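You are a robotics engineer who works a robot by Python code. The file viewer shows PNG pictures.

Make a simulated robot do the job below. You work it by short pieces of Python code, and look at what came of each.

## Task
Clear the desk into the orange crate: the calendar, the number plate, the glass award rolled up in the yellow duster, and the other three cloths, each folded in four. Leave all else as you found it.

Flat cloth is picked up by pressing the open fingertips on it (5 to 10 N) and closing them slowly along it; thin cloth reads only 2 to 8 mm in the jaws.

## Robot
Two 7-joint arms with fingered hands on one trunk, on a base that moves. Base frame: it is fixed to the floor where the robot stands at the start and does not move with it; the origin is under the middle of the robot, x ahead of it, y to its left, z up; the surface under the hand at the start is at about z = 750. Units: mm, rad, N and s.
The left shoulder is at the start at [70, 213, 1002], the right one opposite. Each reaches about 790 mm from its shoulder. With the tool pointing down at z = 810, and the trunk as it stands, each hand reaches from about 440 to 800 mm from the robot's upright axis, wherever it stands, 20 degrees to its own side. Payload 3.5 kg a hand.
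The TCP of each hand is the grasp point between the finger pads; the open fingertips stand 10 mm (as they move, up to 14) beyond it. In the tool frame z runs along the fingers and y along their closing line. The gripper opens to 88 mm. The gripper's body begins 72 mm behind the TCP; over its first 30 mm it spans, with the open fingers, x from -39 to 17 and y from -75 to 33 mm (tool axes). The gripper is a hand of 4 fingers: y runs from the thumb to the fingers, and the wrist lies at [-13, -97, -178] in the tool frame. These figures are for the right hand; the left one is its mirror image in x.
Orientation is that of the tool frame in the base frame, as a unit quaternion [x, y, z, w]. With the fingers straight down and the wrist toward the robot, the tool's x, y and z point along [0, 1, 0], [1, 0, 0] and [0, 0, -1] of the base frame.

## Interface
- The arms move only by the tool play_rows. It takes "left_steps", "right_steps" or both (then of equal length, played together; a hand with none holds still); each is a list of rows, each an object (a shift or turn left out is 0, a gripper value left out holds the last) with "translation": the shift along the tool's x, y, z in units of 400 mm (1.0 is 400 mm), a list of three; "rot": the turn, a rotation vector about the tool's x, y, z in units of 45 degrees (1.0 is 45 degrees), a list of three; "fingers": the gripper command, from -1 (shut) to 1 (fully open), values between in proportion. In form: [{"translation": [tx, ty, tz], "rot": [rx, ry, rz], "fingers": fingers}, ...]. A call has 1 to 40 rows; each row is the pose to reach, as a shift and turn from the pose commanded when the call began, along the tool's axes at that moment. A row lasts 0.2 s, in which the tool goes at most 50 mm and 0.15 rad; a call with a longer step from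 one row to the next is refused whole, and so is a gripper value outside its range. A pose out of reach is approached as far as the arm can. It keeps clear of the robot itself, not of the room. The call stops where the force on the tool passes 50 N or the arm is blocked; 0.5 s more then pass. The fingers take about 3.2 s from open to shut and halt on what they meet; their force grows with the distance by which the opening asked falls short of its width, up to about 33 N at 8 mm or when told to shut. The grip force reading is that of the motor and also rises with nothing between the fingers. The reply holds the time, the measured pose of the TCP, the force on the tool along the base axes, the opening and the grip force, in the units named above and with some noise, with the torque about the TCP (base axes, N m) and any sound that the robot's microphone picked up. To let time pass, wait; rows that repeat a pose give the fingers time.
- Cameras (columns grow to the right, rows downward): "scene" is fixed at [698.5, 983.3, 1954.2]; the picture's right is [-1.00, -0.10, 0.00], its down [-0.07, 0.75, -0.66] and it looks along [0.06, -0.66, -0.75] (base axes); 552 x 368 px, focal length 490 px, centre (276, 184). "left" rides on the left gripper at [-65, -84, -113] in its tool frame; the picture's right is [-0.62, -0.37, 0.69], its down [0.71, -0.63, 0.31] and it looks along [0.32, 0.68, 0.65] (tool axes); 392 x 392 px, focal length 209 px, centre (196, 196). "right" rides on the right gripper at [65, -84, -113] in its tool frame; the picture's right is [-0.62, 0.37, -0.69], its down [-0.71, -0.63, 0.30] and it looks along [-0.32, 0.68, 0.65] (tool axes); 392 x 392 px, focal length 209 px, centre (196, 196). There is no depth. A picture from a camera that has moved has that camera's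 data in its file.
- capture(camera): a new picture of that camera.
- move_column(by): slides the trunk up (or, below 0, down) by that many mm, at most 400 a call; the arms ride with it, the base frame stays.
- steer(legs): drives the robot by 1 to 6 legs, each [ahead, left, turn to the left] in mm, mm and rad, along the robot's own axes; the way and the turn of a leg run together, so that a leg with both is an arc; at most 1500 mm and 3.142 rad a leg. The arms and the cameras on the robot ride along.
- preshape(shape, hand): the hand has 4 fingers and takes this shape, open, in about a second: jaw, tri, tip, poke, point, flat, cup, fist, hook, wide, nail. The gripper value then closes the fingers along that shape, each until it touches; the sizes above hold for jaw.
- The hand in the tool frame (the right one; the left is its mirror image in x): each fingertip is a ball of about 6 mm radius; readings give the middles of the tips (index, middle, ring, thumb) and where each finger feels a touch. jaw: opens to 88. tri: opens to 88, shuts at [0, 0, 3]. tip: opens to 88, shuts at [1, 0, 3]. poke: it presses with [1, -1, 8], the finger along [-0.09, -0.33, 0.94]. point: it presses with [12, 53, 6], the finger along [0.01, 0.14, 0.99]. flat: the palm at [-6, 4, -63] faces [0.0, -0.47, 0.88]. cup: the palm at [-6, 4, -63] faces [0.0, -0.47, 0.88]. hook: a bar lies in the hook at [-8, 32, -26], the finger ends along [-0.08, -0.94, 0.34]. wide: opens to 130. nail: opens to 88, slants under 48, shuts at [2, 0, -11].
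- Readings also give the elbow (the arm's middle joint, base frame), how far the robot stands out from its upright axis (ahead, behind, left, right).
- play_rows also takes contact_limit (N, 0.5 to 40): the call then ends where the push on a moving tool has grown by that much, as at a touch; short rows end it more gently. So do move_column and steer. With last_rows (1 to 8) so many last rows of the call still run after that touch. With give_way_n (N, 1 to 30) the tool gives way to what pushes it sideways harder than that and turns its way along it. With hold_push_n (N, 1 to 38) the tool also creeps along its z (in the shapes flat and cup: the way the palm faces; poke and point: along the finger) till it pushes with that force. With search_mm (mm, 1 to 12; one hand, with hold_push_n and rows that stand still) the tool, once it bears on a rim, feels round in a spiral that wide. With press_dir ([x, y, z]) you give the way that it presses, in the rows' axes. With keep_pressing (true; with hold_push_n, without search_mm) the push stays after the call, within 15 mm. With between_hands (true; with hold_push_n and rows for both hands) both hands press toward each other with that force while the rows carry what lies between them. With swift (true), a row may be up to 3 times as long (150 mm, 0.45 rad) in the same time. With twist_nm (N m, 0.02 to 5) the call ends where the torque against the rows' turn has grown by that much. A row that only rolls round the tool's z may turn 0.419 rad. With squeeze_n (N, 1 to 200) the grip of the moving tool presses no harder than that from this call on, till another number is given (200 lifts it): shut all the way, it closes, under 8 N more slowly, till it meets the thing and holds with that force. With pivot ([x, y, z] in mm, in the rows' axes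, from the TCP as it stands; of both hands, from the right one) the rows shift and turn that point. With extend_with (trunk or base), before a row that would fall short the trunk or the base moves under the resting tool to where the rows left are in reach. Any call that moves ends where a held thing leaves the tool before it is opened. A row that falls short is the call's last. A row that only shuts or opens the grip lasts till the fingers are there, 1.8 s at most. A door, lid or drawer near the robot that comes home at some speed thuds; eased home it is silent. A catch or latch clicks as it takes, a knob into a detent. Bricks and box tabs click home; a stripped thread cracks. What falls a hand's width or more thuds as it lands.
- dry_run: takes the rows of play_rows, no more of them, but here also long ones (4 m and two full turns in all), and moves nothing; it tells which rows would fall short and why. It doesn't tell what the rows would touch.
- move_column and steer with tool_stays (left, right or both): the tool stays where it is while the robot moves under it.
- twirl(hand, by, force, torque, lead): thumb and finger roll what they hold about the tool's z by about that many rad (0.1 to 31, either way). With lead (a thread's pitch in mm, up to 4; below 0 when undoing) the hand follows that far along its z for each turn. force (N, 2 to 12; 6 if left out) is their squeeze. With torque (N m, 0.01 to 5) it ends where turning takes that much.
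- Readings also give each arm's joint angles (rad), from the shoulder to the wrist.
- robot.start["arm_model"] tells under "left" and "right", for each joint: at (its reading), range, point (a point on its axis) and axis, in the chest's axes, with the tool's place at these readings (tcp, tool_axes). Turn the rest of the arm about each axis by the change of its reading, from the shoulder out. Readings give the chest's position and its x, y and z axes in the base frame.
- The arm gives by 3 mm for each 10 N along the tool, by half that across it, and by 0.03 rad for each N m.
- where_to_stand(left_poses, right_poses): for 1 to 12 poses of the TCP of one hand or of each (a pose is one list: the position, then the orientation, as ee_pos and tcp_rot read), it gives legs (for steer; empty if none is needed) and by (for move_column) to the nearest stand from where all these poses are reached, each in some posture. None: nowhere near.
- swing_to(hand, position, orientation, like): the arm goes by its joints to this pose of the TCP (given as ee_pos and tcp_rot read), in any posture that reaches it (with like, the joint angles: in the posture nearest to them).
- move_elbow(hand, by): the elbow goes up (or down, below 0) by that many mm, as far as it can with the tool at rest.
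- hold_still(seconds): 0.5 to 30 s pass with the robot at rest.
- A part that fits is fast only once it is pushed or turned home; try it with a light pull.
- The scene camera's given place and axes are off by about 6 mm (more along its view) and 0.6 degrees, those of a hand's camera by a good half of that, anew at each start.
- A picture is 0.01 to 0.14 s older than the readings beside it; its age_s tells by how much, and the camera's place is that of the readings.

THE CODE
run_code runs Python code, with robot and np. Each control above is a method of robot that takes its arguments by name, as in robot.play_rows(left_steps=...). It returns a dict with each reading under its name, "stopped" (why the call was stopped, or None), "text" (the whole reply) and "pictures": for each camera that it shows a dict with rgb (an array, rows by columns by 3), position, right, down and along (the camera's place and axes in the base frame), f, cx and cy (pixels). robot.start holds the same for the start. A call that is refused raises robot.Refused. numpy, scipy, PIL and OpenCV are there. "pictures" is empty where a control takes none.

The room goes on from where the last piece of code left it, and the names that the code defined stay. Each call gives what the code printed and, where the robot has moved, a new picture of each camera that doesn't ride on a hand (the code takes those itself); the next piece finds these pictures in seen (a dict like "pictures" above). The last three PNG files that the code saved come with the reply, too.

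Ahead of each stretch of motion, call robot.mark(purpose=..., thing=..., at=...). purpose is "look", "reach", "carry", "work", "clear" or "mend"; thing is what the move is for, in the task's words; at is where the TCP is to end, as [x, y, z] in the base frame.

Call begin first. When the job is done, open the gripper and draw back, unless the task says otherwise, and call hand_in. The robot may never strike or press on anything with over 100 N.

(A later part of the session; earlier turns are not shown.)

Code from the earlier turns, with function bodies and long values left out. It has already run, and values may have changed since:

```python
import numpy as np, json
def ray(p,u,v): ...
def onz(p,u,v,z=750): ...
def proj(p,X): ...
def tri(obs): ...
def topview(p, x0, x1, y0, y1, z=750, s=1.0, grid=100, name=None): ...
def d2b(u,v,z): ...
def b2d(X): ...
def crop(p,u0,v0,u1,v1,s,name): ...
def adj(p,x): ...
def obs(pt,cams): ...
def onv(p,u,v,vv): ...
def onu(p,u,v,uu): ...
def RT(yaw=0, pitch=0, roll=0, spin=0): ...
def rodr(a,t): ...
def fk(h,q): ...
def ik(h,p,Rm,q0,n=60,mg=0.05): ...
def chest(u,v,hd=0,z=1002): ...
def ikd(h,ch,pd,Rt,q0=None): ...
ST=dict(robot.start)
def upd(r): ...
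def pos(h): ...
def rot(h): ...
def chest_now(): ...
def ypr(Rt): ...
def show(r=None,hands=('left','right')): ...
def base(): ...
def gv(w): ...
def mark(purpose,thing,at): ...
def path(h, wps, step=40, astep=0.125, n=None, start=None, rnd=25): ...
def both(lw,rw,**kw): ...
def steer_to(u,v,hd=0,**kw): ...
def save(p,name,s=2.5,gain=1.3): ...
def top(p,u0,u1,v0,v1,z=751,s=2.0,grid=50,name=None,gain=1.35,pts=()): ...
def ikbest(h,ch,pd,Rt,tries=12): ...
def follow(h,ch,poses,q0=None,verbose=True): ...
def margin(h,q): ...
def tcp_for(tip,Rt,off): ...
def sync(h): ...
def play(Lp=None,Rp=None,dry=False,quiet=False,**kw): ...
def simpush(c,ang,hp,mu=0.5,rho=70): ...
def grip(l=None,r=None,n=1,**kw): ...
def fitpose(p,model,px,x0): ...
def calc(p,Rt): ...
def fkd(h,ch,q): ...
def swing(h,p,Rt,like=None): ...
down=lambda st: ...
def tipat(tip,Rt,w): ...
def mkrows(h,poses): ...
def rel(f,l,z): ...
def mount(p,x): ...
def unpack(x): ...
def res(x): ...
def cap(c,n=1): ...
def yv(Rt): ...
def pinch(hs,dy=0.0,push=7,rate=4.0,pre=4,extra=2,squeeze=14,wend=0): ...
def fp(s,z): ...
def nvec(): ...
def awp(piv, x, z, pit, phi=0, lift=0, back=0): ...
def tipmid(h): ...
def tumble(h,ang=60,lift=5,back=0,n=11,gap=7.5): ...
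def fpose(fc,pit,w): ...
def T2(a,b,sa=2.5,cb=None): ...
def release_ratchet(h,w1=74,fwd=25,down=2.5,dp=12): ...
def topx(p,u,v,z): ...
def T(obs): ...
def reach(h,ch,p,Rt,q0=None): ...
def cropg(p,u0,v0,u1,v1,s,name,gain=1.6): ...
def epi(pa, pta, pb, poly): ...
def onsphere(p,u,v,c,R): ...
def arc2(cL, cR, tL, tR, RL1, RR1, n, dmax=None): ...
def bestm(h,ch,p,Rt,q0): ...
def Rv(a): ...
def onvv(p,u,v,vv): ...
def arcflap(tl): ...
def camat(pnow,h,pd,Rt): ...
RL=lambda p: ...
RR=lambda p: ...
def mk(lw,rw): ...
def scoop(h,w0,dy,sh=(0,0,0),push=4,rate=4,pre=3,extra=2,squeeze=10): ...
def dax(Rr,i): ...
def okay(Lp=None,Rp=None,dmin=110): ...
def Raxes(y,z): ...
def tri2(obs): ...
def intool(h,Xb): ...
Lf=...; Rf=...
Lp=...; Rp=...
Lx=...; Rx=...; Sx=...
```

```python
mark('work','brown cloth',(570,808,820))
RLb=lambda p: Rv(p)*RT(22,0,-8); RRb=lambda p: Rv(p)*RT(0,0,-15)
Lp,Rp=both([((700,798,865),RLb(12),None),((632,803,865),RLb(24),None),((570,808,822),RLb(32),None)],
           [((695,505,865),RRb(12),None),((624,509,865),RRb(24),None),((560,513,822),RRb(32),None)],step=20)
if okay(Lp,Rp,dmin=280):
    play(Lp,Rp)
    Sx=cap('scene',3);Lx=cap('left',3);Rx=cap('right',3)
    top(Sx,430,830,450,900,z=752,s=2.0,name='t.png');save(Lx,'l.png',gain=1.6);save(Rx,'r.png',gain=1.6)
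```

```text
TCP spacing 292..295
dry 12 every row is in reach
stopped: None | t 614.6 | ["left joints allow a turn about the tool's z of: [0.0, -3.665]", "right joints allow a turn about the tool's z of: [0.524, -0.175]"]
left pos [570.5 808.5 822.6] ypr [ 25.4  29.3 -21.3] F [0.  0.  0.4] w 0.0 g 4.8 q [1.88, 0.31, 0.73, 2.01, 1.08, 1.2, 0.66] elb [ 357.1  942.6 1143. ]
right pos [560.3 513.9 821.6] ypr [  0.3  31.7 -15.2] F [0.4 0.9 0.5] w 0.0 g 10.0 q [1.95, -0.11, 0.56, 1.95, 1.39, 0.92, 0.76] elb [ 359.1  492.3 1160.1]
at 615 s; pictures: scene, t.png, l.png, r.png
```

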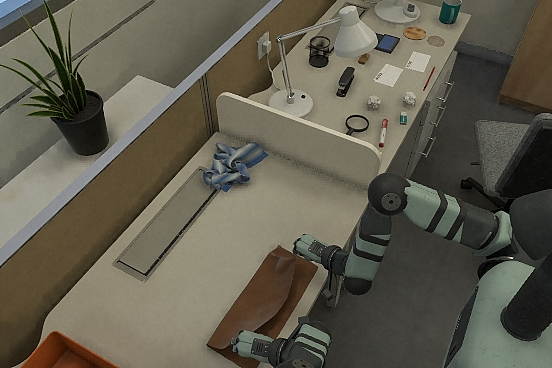

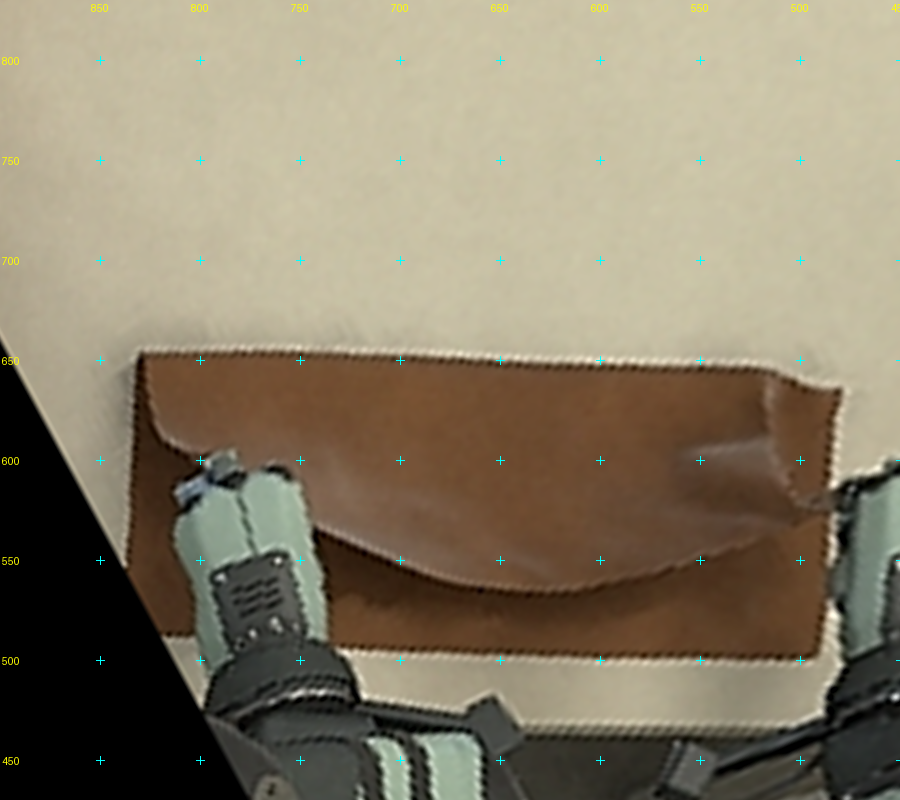

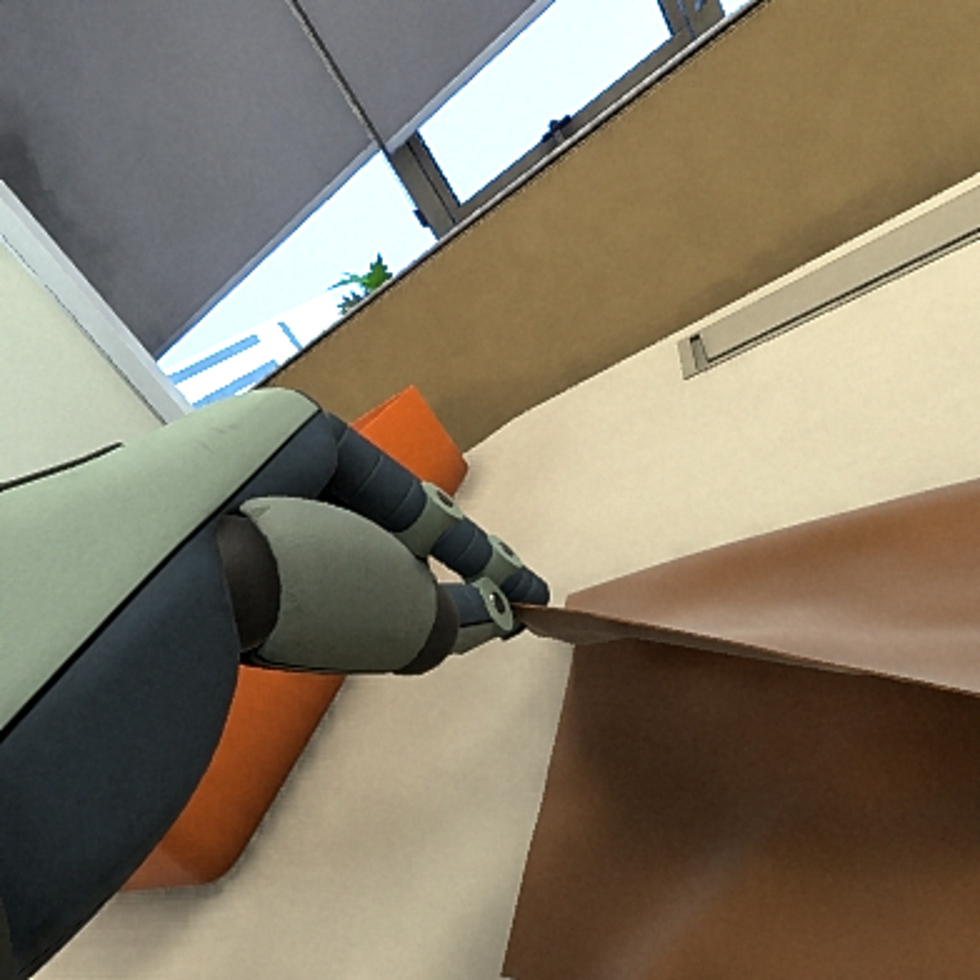

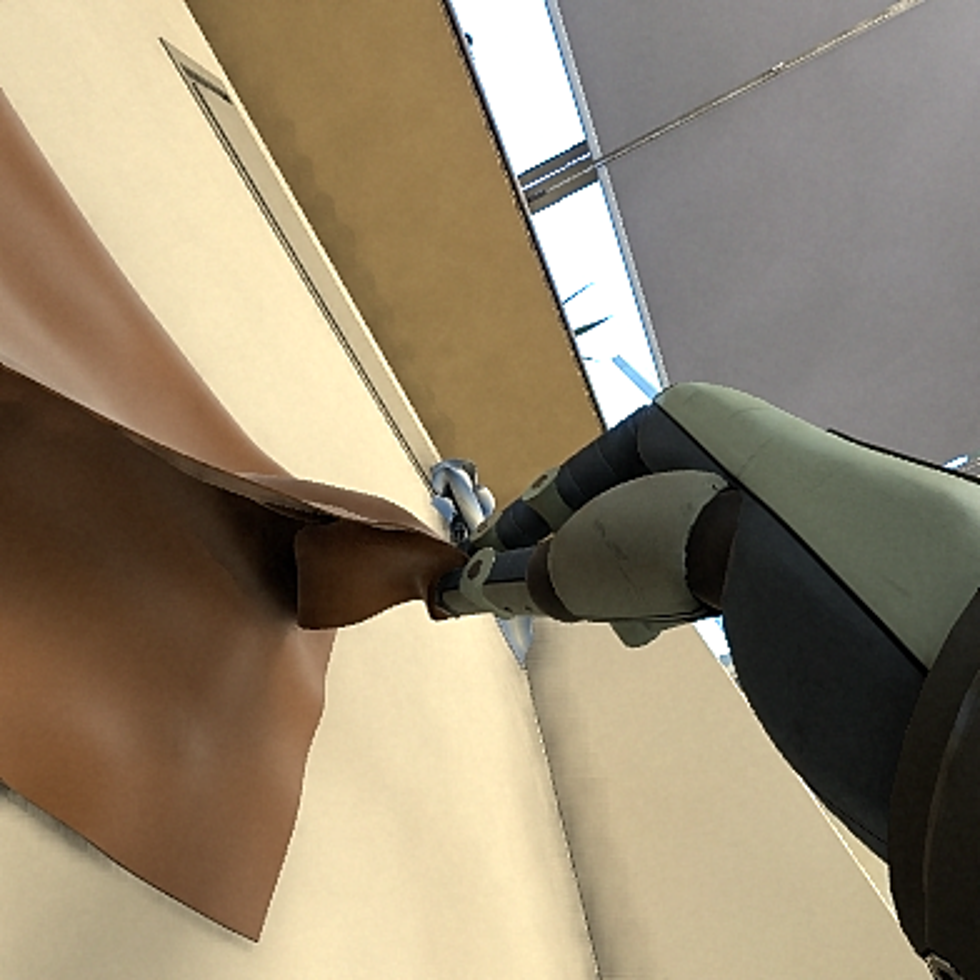

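```python
cL=b2d(onz(Lx,503/2.5,975/2.5,751));cR=b2d(onz(Rx,258/2.5,941/2.5,751));print(cL,cR)
mark('work','brown cloth',(524,826,772))
Lp,Rp=both([((545,820,800),RLb(35),None),((526,826,778),RLb(35),None)],
           [((534,507,800),RRb(35),None),((514,504,780),RRb(35),None)],step=12)
if okay(Lp,Rp,dmin=280):
    play(Lp,Rp,contact_limit=3)
    Sx=cap('scene',3);Lx=cap('left',3);Rx=cap('right',3)
    top(Sx,430,830,450,900,z=752,s=2.0,name='t.png');save(Lx,'l.png',gain=1.6);save(Rx,'r.png',gain=1.6)
```

```text
[511.6 843.9 751. ] [499.4 491.4 751. ]
TCP spacing 298..322
dry 7 right hand would fall short: row 4, 5, 6, 7 (row 4: joint 2, 5 at its end (1 is at the shoulder); short by 10.0 mm and 0.017 rad; another posture of the arm reaches the last pose; with extend_with the robot looks for a place from which the rows are in re
at 615 s; pictures: scene
```

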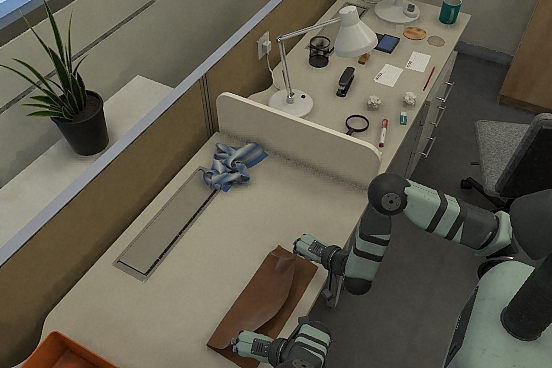

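```python
for pr,rr,yw in ((25,-15,0),(28,0,0),(30,10,0),(20,-10,0),(28,-10,20),(28,-10,-20)):
    RR2=Rv(pr)*RT(yw,0,rr)
    Lp,Rp=both([((545,820,800),RLb(33),None),((526,826,778),RLb(33),None),((523,827,769),RLb(33),None),((495,845,775),RLb(30),None),((500,850,830),RLb(15),None)],
           [((534,507,800),RR2,None),((514,504,780),RR2,None),((512,504,769),RR2,None),((485,490,775),RR2,None),((490,470,830),RT(0,10,0),None)],step=12)
    print(pr,rr,yw,okay(Lp,Rp,dmin=280))
```

```text
TCP spacing 298..380
dry 16 every row is in reach
25 -15 0 True
TCP spacing 298..380
dry 16 every row is in reach
28 0 0 True
TCP spacing 297..380
dry 16 right hand would fall short: row 11, 12, 13, 14, 15, 16 (row 11: the arm would meet the robot's body; short by 5.0 mm and 0.035 rad; another posture of the arm reaches the last pose; with extend_with the robot looks for a place from which the rows are i
30 10 0 False
TCP spacing 298..380
dry 16 every row is in reach
20 -10 0 True
TCP spacing 298..380
dry 16 every row is in reach
28 -10 20 True
TCP spacing 298..380
dry 16 every row is in reach
28 -10 -20 True
at 615 s; pictures: scene
```

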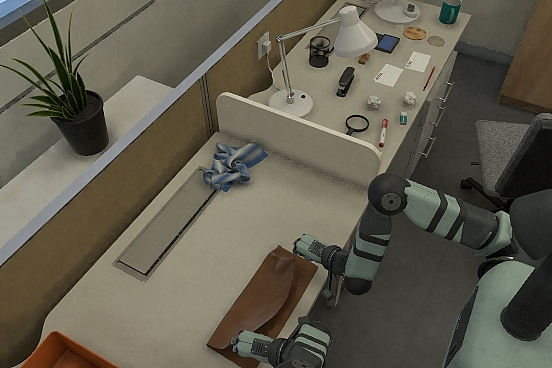

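```python
RR2=Rv(25)*RT(0,0,-15)
Lp,Rp=both([((545,822,800),RLb(33),None),((526,828,778),RLb(33),None)],
           [((534,508,800),RR2,None),((514,505,778),RR2,None)],step=12)
if okay(Lp,Rp,dmin=280):
    play(Lp,Rp,contact_limit=3)
    Sx=cap('scene',3);Lx=cap('left',3);Rx=cap('right',3)
    top(Sx,430,830,450,900,z=752,s=2.0,name='t.png');save(Lx,'l.png',gain=1.6);save(Rx,'r.png',gain=1.6)
```

```text
TCP spacing 297..323
dry 8 every row is in reach
stopped: None | t 618.4 | ["left joints allow a turn about the tool's z of: [0.0, 0.0]", "right joints allow a turn about the tool's z of: [0.524, -0.175]"]
left pos [525.6 826.7 778.2] ypr [ 25.8  30.4 -21.5] F [-0.1  0.5  0.2] w 0.0 g 3.7 q [1.56, 0.53, 0.96, 2.06, 1.24, 1.51, 0.57] elb [ 343.9  996.6 1057. ]
right pos [513.9 504.8 778.2] ypr [ -0.1  25.3 -15.1] F [0.4 0.9 0.5] w 0.0 g 10.1 q [1.9, -0.24, 0.45, 2.05, 1.36, 0.86, 0.94] elb [ 355.9  525.9 1144. ]
at 618 s; pictures: scene, t.png, l.png, r.png
```

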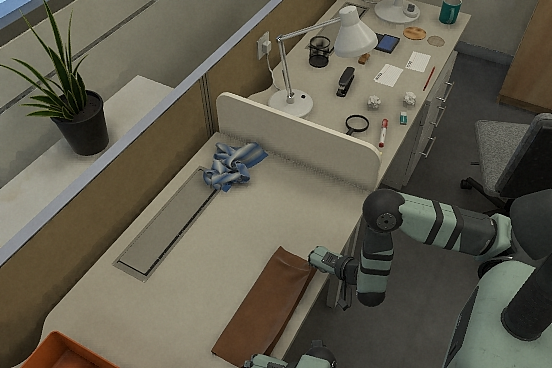

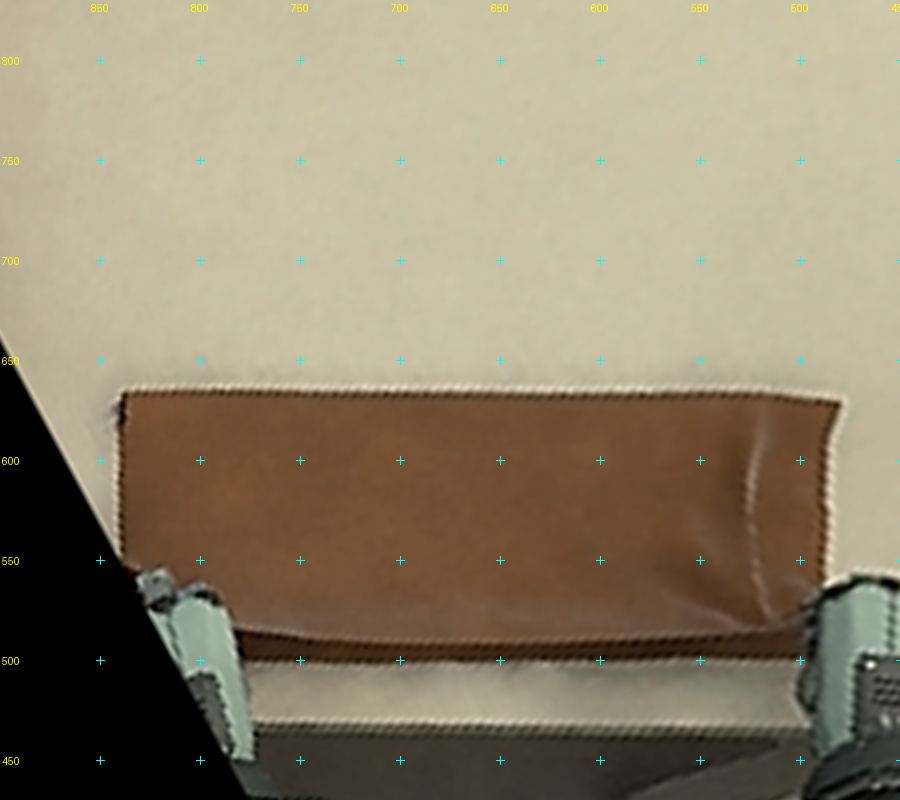

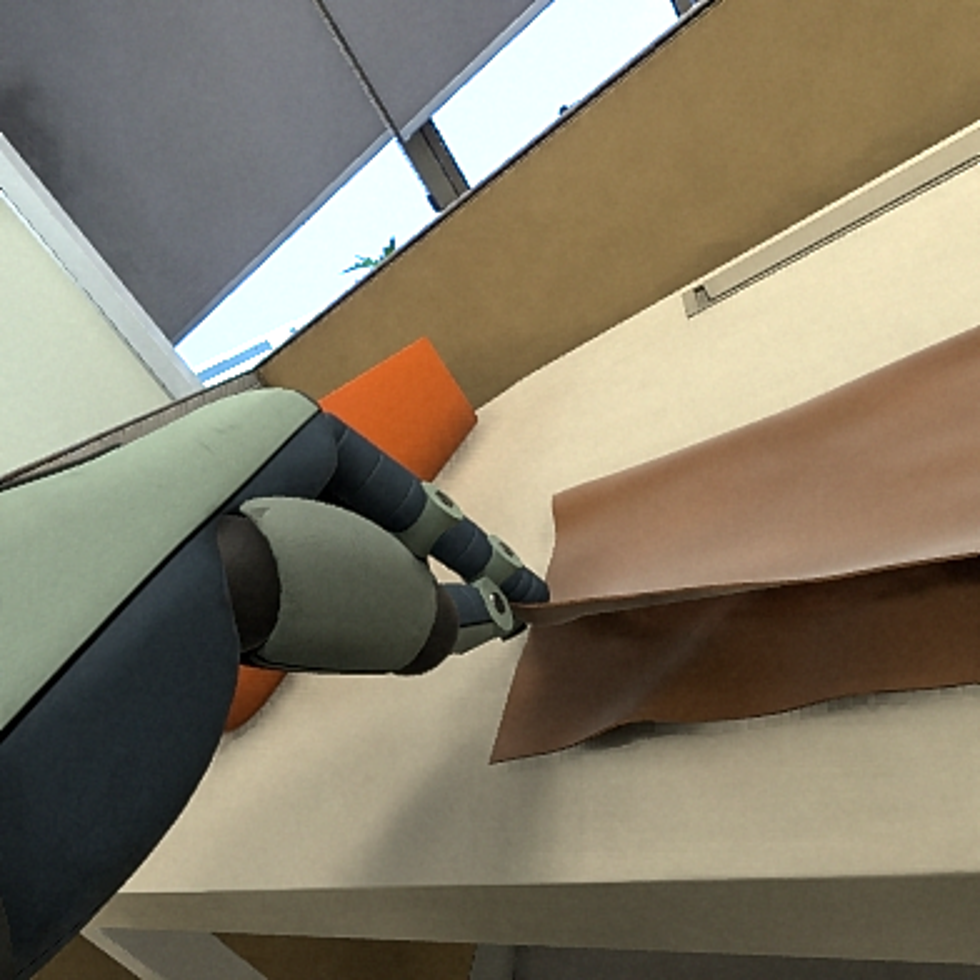

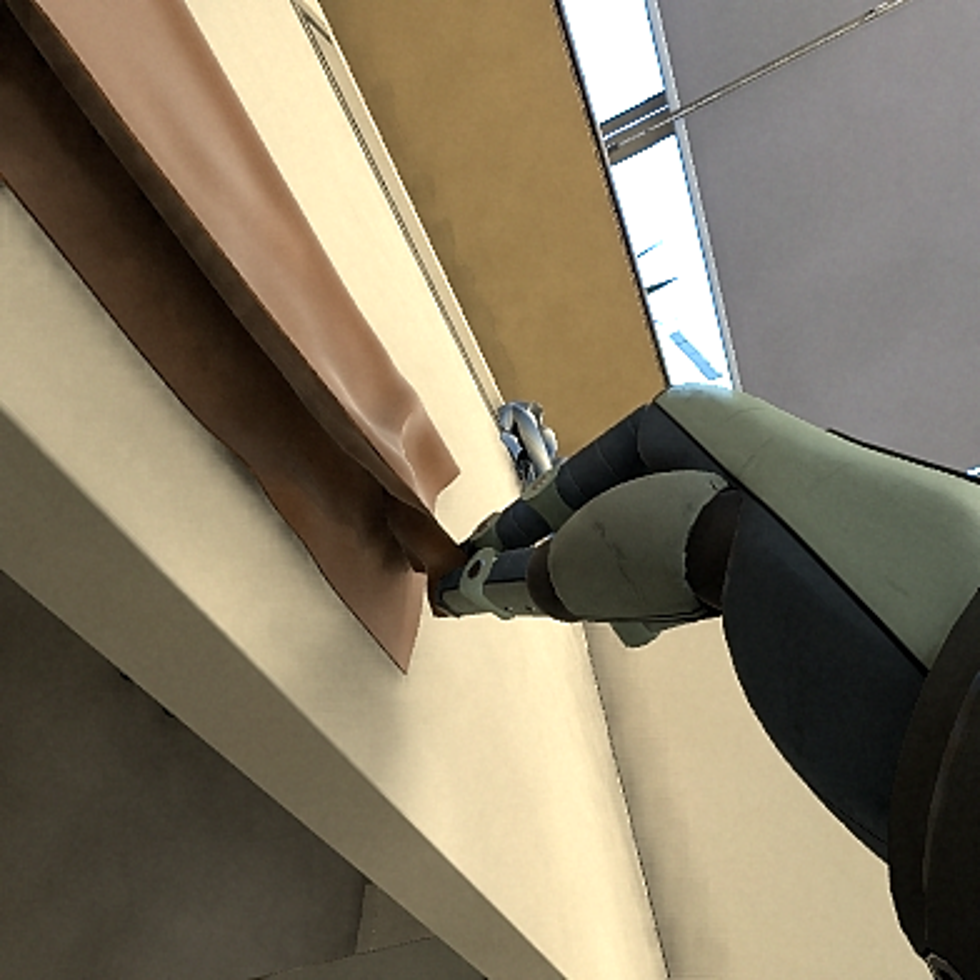

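```python
print(b2d(onz(Lx,491/2.5,763/2.5,751)),b2d(onz(Rx,407/2.5,673/2.5,751)))
mark('work','brown cloth',(516,829,768))
g=gv(20)
Lp=[(np.array((519,829,772.)),RLb(33),None),(np.array((515,829,768.)),RLb(33),None)]+[(np.array((515,829,769.)),RLb(33),g)]*4
Rp=[(np.array((511,504,772.)),RR2,None),(np.array((509,504,768.)),RR2,None)]+[(np.array((509,504,769.)),RR2,g)]*4
if okay(Lp,Rp,dmin=280):
    play(Lp,Rp)
    mark('clear','brown cloth',(520,840,850))
    Lp,Rp=both([((494,848,776),RLb(30),g),((500,850,820),RLb(18),g),((530,820,870),RT(0,5,-5),g)],[((487,488,777),RR2,g),((490,470,825),RT(0,12,0),g),((505,450,880),RT(0,5,15),g)],step=14)
    if okay(Lp,Rp,dmin=280):
        play(Lp,Rp)
    Sx=cap('scene',3);Lx=cap('left',3);Rx=cap('right',3)
    top(Sx,430,830,450,900,z=752,s=2.0,name='t.png');save(Lx,'l.png',gain=1.6);save(Rx,'r.png',gain=1.6)
```

```text
[494.5 843.6 751. ] [499.8 492.1 751. ]
TCP spacing 325..325
dry 6 every row is in reach
stopped: None | t 619.9 | ["left joints allow a turn about the tool's z of: [1.222, -1.396]", "right joints allow a turn about the tool's z of: [0.349, -0.175]"]
left pos [515.3 829.6 768.5] ypr [ 25.8  30.3 -21.9] F [-0.2  0.3  0.9] w 23.2 g 0.0 q [1.54, 0.53, 0.94, 2.07, 1.23, 1.56, 0.58] elb [ 342.7  999.3 1050.1]
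right pos [509.1 504.3 768.8] ypr [ -0.3  25.  -14.7] F [0.3 0.8 0.6] w 20.9 g 0.0 q [1.87, -0.25, 0.44, 2.04, 1.37, 0.87, 0.98] elb [ 357.7  528.8 1134.9]
TCP spacing 333..377
dry 12 every row is in reach
stopped: None | t 623.1 | ["left joints allow a turn about the tool's z of: [3.84, -3.665]", "right joints allow a turn about the tool's z of: [4.189, -3.84]"]
left pos [529.9 819.1 869.7] ypr [ 0.2  5.  -4.9] F [-0.2  0.   0.2] w 22.8 g 0.0 q [1.93, 0.78, 1.2, 2.07, 1.04, 0.5, -0.35] elb [ 293.6 1059.  1147. ]
right pos [504.9 449.4 880.7] ypr [ 0.3  4.6 14.9] F [0.6 0.7 0.6] w 20.9 g 0.1 q [2.57, 0.61, 0.17, 2.2, 0.14, 0.3, -0.33] elb [ 236.6  276.5 1266. ]
at 623 s; pictures: scene, t.png, l.png, r.png
```

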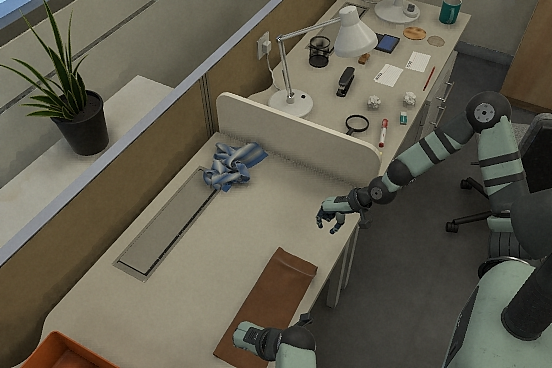

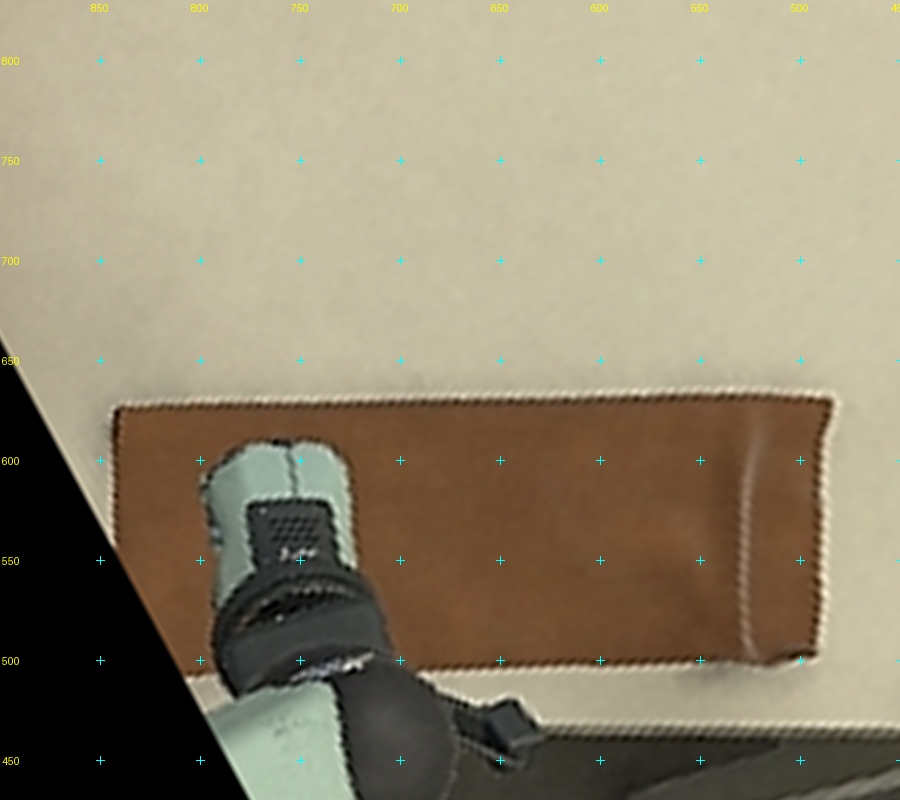

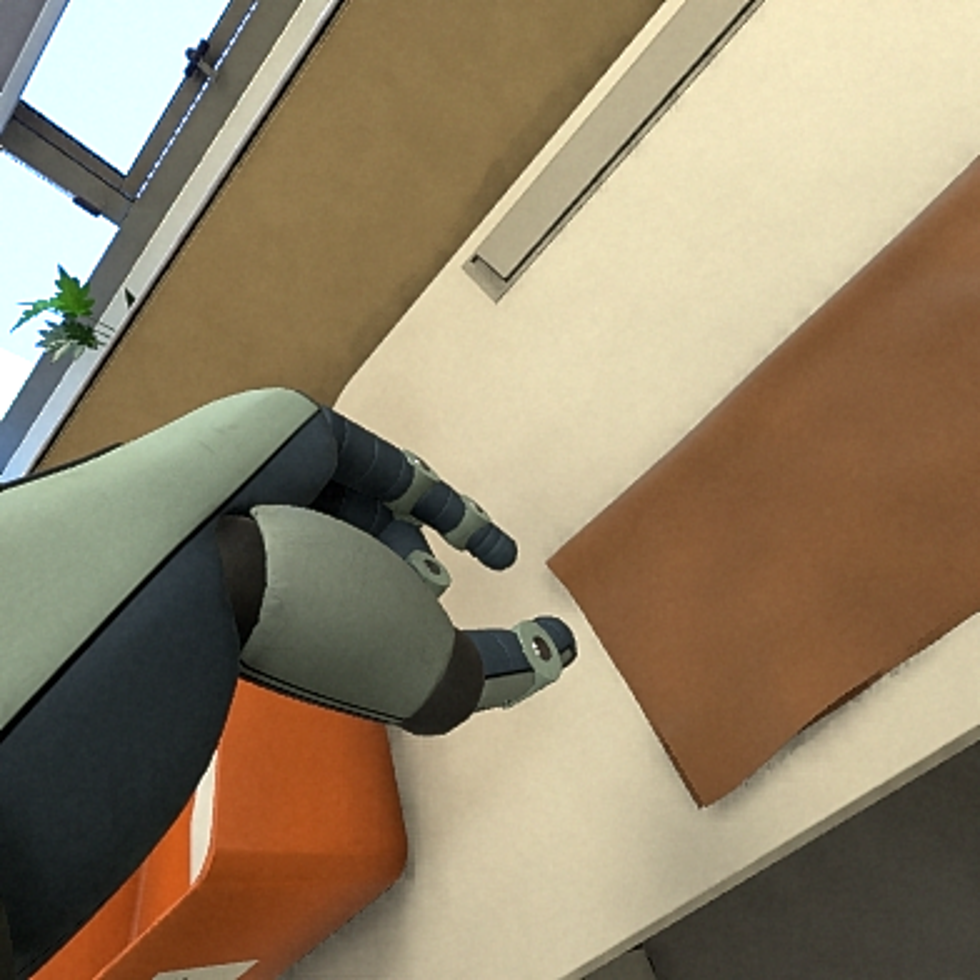

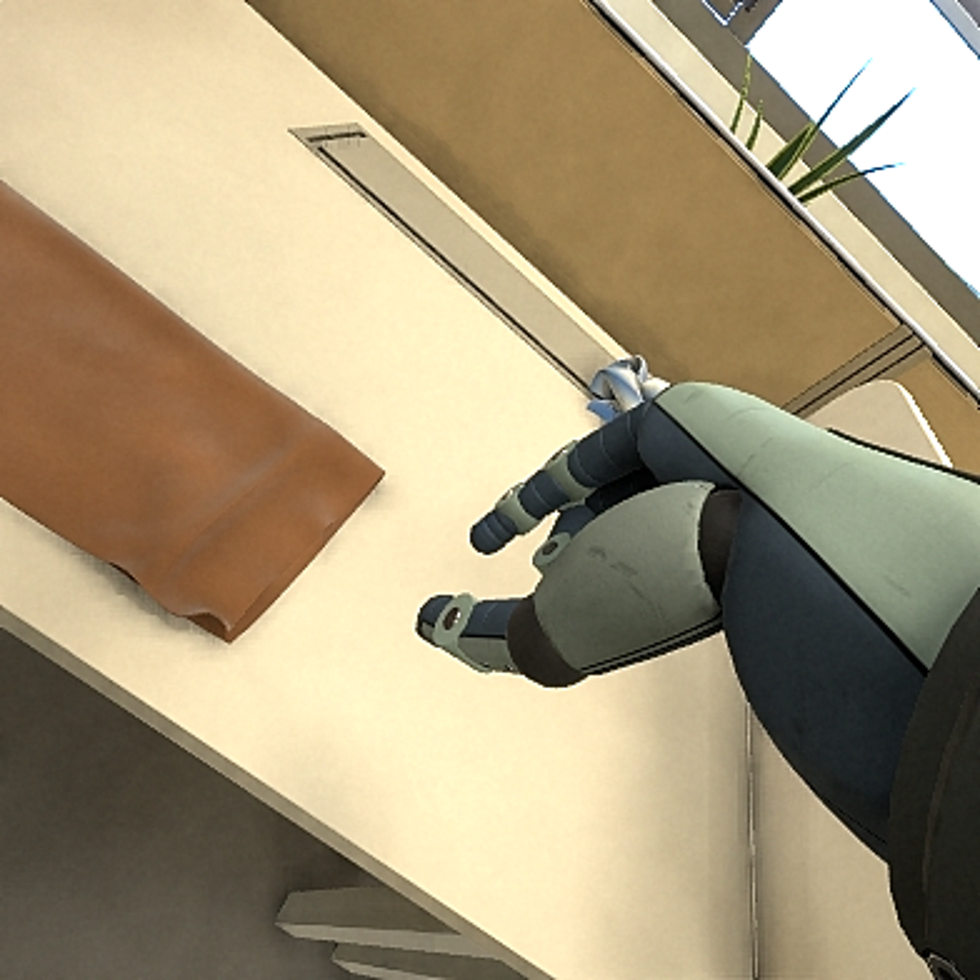

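```python
mark('reach','brown cloth',(561,667,767))
upd(robot.preshape(shape='jaw',hand='left'))
Rt=RT(-89,0,0)
Lp=path('left',[((555,720,850),RT(-55,3,-3),gv(75)),((560,670,800),Rt,gv(70)),((560,667,767),Rt,gv(70),12)],step=30)
if okay(Lp,None):
    play(Lp,None)
    Lx=cap('left',2);Rx=cap('right',2)
    mark('work','brown cloth',(560,667,758))
    pinch(['left'],dy=0,push=8,rate=5,pre=4,extra=2,squeeze=14)
    Sx=cap('scene',3);Lx=cap('left',3);Rx=cap('right',3);save(Lx,'l.png',gain=1.6);save(Rx,'r.png',gain=1.6);top(Sx,430,830,450,900,z=752,s=2.0,name='t.png')
```

```text
TCP spacing 243..365
dry 17 every row is in reach
stopped: None | t 628.4 | ["left joints allow a turn about the tool's z of: [0.698, -2.443]"]
left pos [559.7 667.8 767.8] ypr [-89.3  -0.    0.2] F [-0.1  0.3  0.2] w 72.4 g 0.1 q [1.67, 0.26, 1.02, 1.18, 0.48, -0.57, -1.9] elb [ 369.2  921.4 1090. ]
stopped: None | t 635.4 | ["left joints allow a turn about the tool's z of: [0.698, -2.443]"]
left pos [560.  666.  753.7] ypr [-89.3   0.3   0.2] F [ 0.5 -0.3  8. ] w 11.9 g 14.0 q [1.63, 0.24, 1.01, 1.14, 0.45, -0.58, -1.91] elb [ 370.4  916.5 1080.2]
[[-4.6, 11.0, 1.8], [8.7, 11.5, 1.9], [23.3, 7.5, 0.2], [-1.9, -2.0, -1.3]] None
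at 635 s; pictures: scene, l.png, r.png, t.png
```

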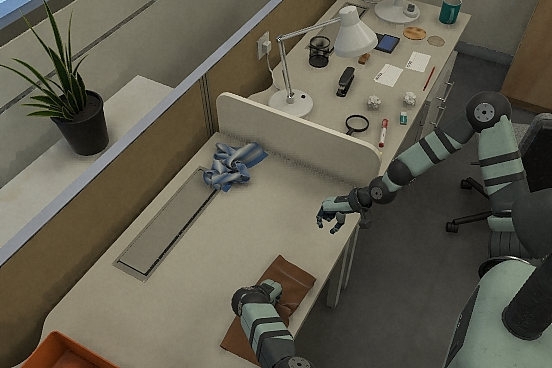

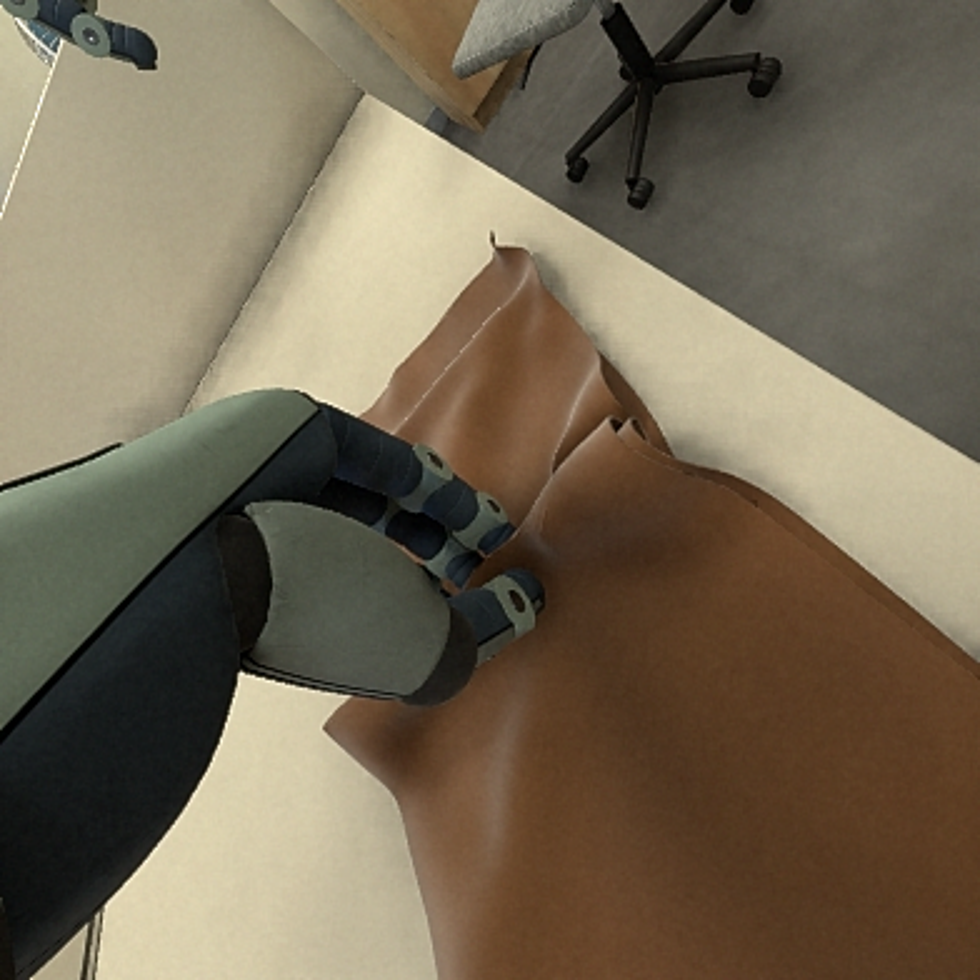

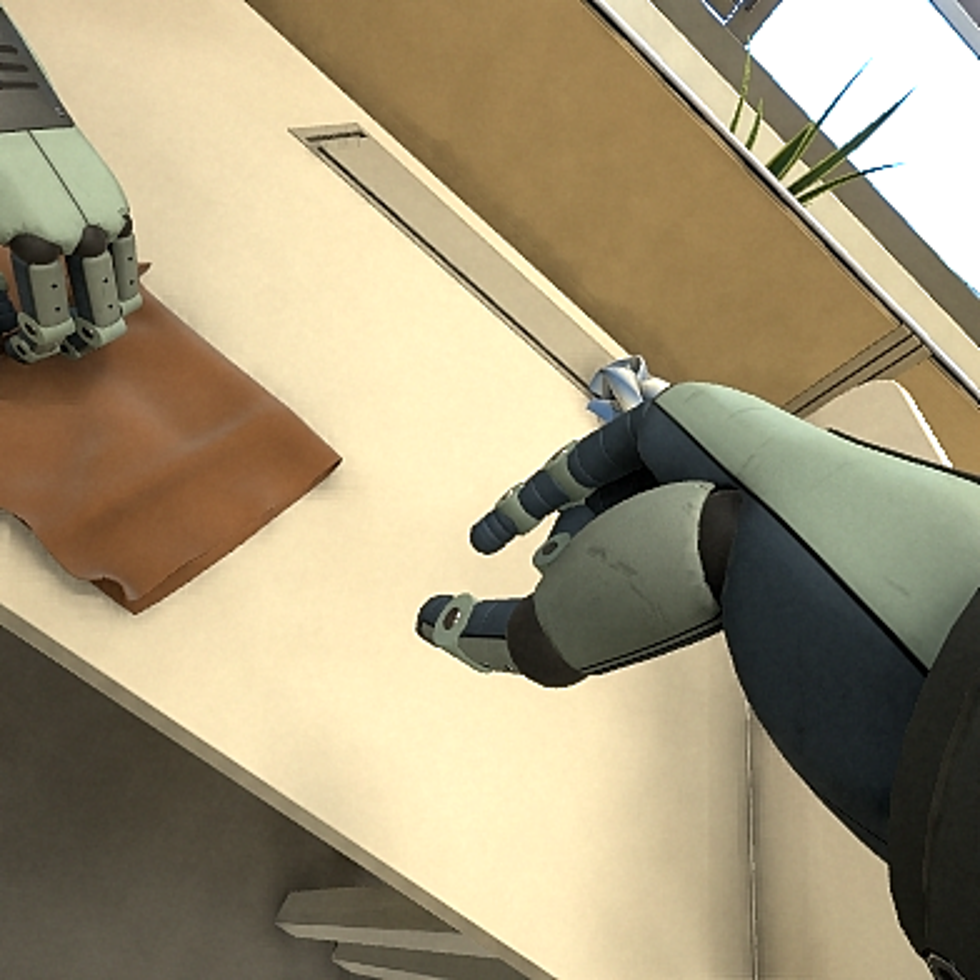

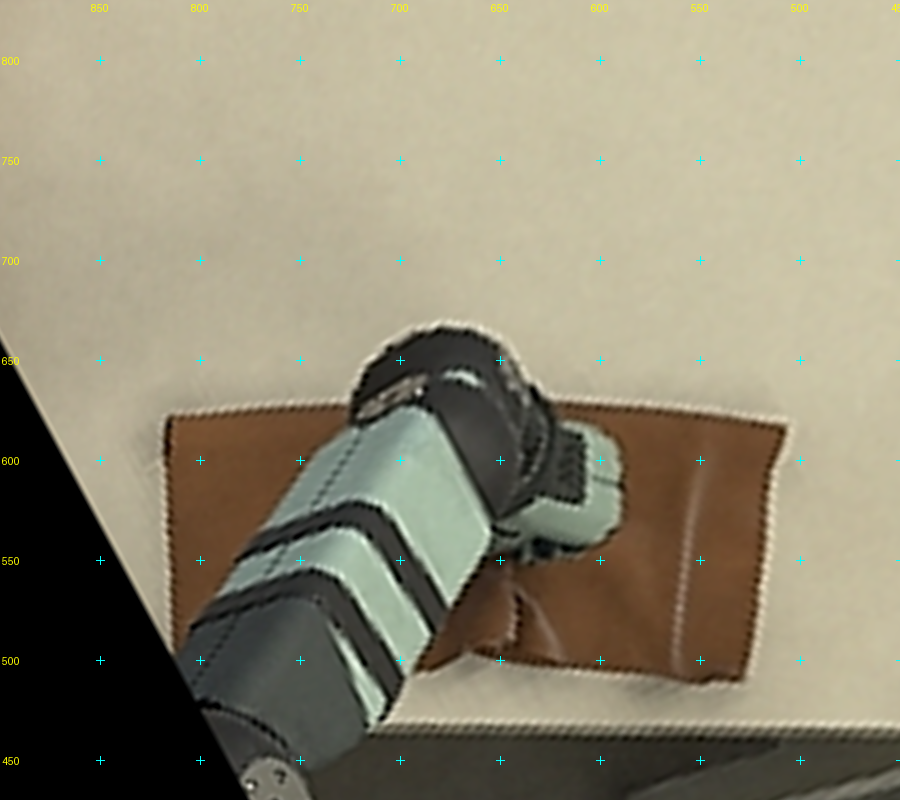

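```python
mark('work','brown cloth',(565,680,965))
Lp=path('left',[((560,667,800),Rt,None,12),((565,675,965),RT(-90,0,0),None,22)],step=20)
if okay(Lp,None):
    play(Lp,None)
    Sx=cap('scene',3);Lx=cap('left',3);Rx=cap('right',3);save(Sx,'s.png');save(Lx,'l.png',gain=1.6);save(Rx,'r.png',gain=1.6)
```

```text
TCP spacing 229..255
left cmd off [-0.3  1.4 -4.9]
left cmd off [-0.3  1.4 -4.9]
stopped: None | t 638.6 | ["left joints allow a turn about the tool's z of: [0.873, -2.269]"]
left pos [565.2 673.2 965.4] ypr [-90.1  -0.2  -0.3] F [0.  0.2 0.2] w 10.8 g 14.0 q [2.06, 0.26, 1.06, 1.18, 0.64, -0.89, -1.77] elb [ 341.   921.6 1200.9]
at 639 s; pictures: scene, s.png, l.png, r.png
```

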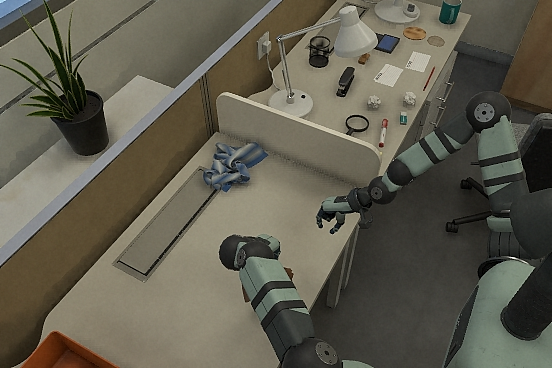

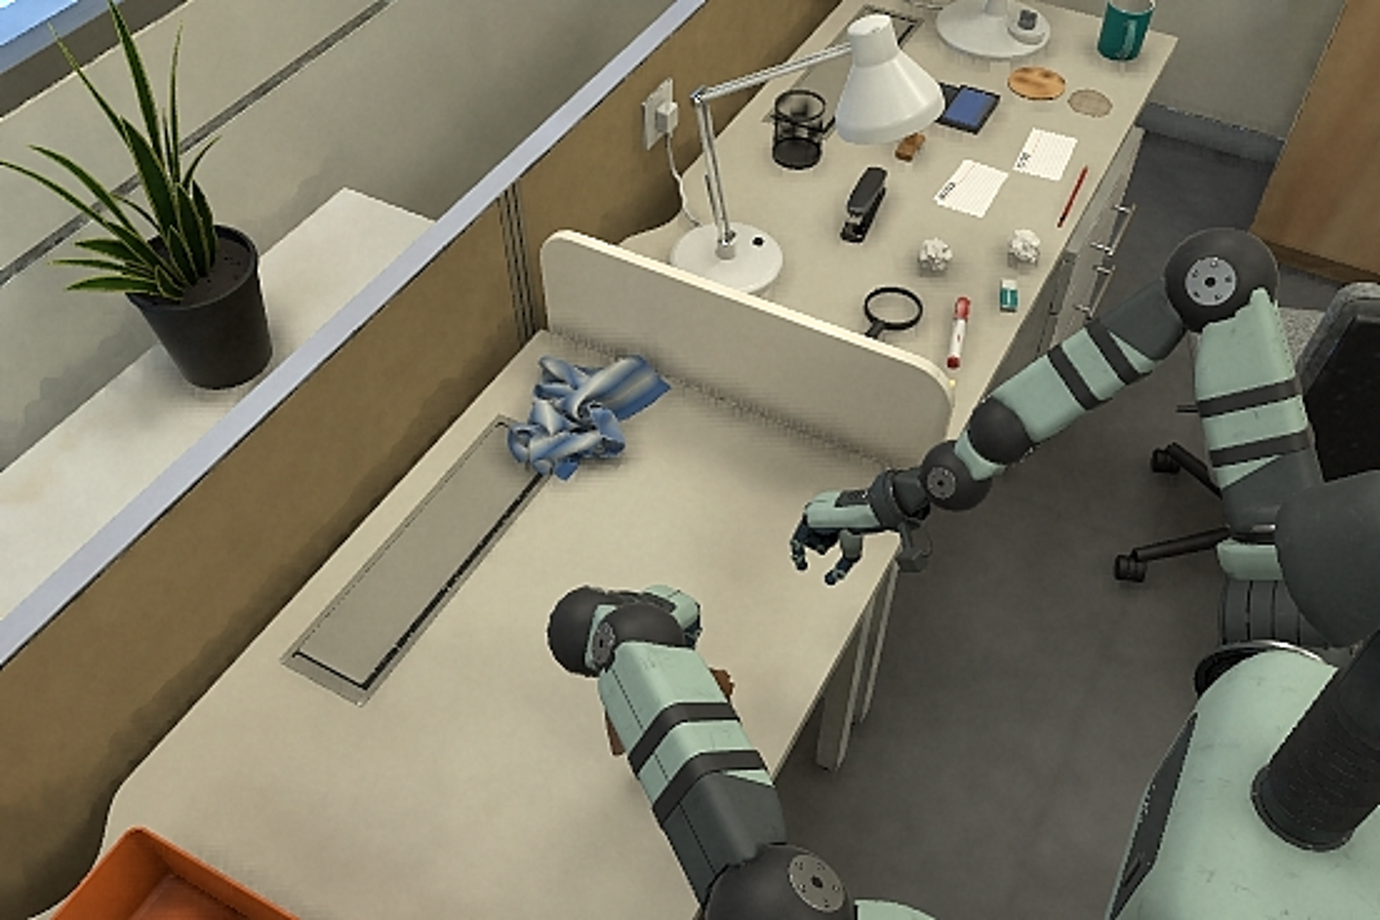

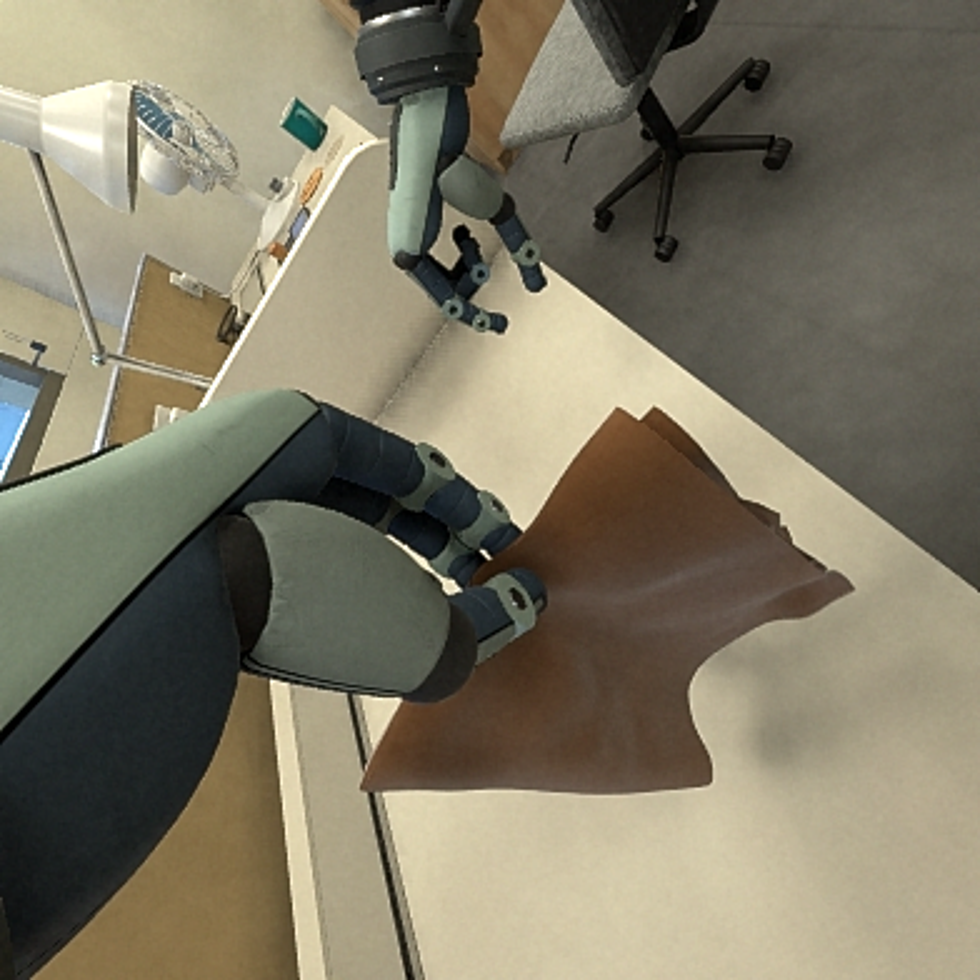

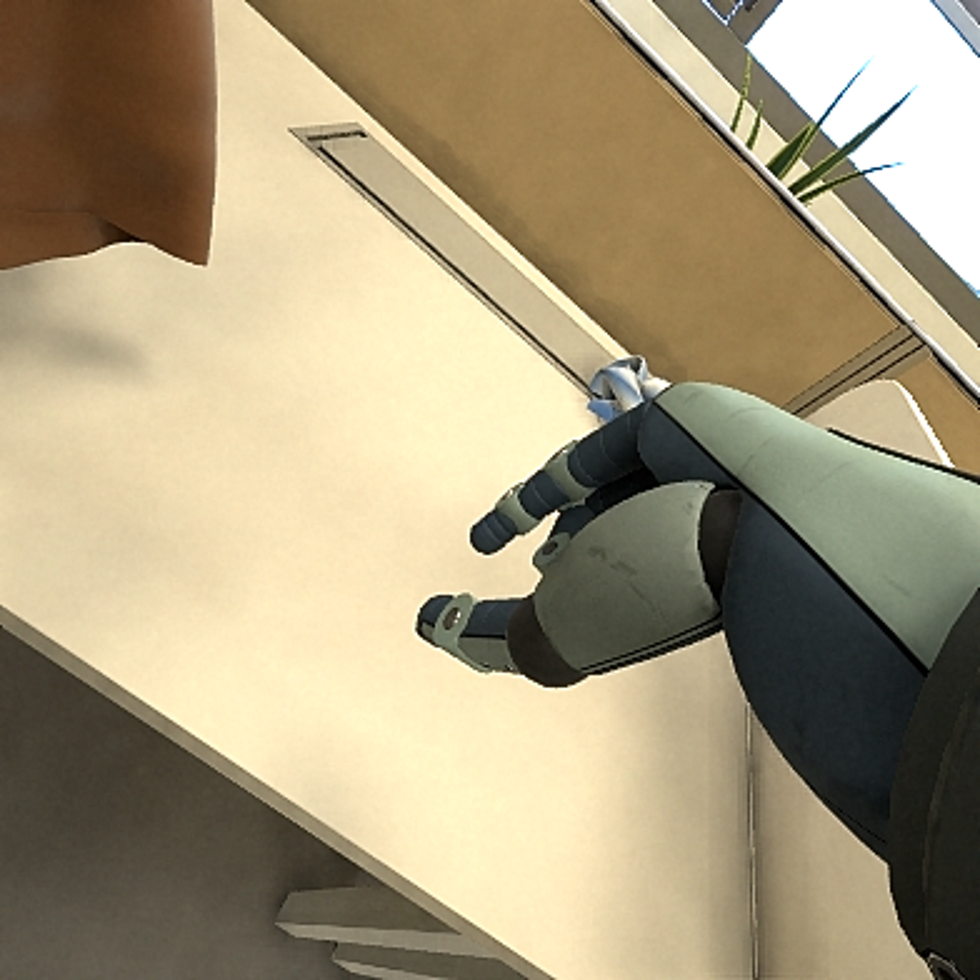

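```python
for px in ((852,590),(690,690),(710,785),(780,515)): print(b2d(onz(Lx,px[0]/2.5,px[1]/2.5,812)))
mark('carry','brown cloth',(755,800,965))
steer_to(200,780,0)
mark('carry','brown cloth',(648,930,935))
Lp=path('left',[((648,925,935),RT(-90,0,0),None)],step=25)
if okay(Lp,None):
    play(Lp,None)
    Lx=cap('left',3);save(Lx,'l.png',gain=1.6)
```

```text
[504.  687.1 812. ]
[588.5 677.9 812. ]
[607.2 713.6 812. ]
[500.2 642.8 812. ]
stopped: None | t 641.1 | []
left pos [754.7 795.6 965.6] ypr [-90.4  -0.2  -0.3] F [-0.2  0.  -0.1] w 10.8 g 14.1 q [2.06, 0.27, 1.06, 1.18, 0.64, -0.89, -1.77] elb [ 531.7 1045.8 1201.1]
right pos [693.3 571.3 880.4] ypr [-0.   4.9 15. ] F [0.4 0.6 0.8] w 20.9 g 0.0 q [2.57, 0.62, 0.17, 2.21, 0.14, 0.31, -0.34] elb [ 424.6  399.8 1264.9]
chest [ 202.3  778.5 1075.4] hd -0.0 [488.6, 638.8, -0.403] [-639.0, 201.0]
TCP spacing 253..361
dry 9 every row is in reach
stopped: None | t 643.4 | ["left joints allow a turn about the tool's z of: [1.92, -3.665]"]
left pos [648.2 925.9 934.7] ypr [-90.   -0.2  -0. ] F [-0.3 -0.2  0. ] w 10.8 g 14.0 q [2.22, 0.84, 0.99, 1.86, 0.72, -0.68, -1.86] elb [ 449.9 1194.6 1194. ]
at 643 s; pictures: scene, l.png
```

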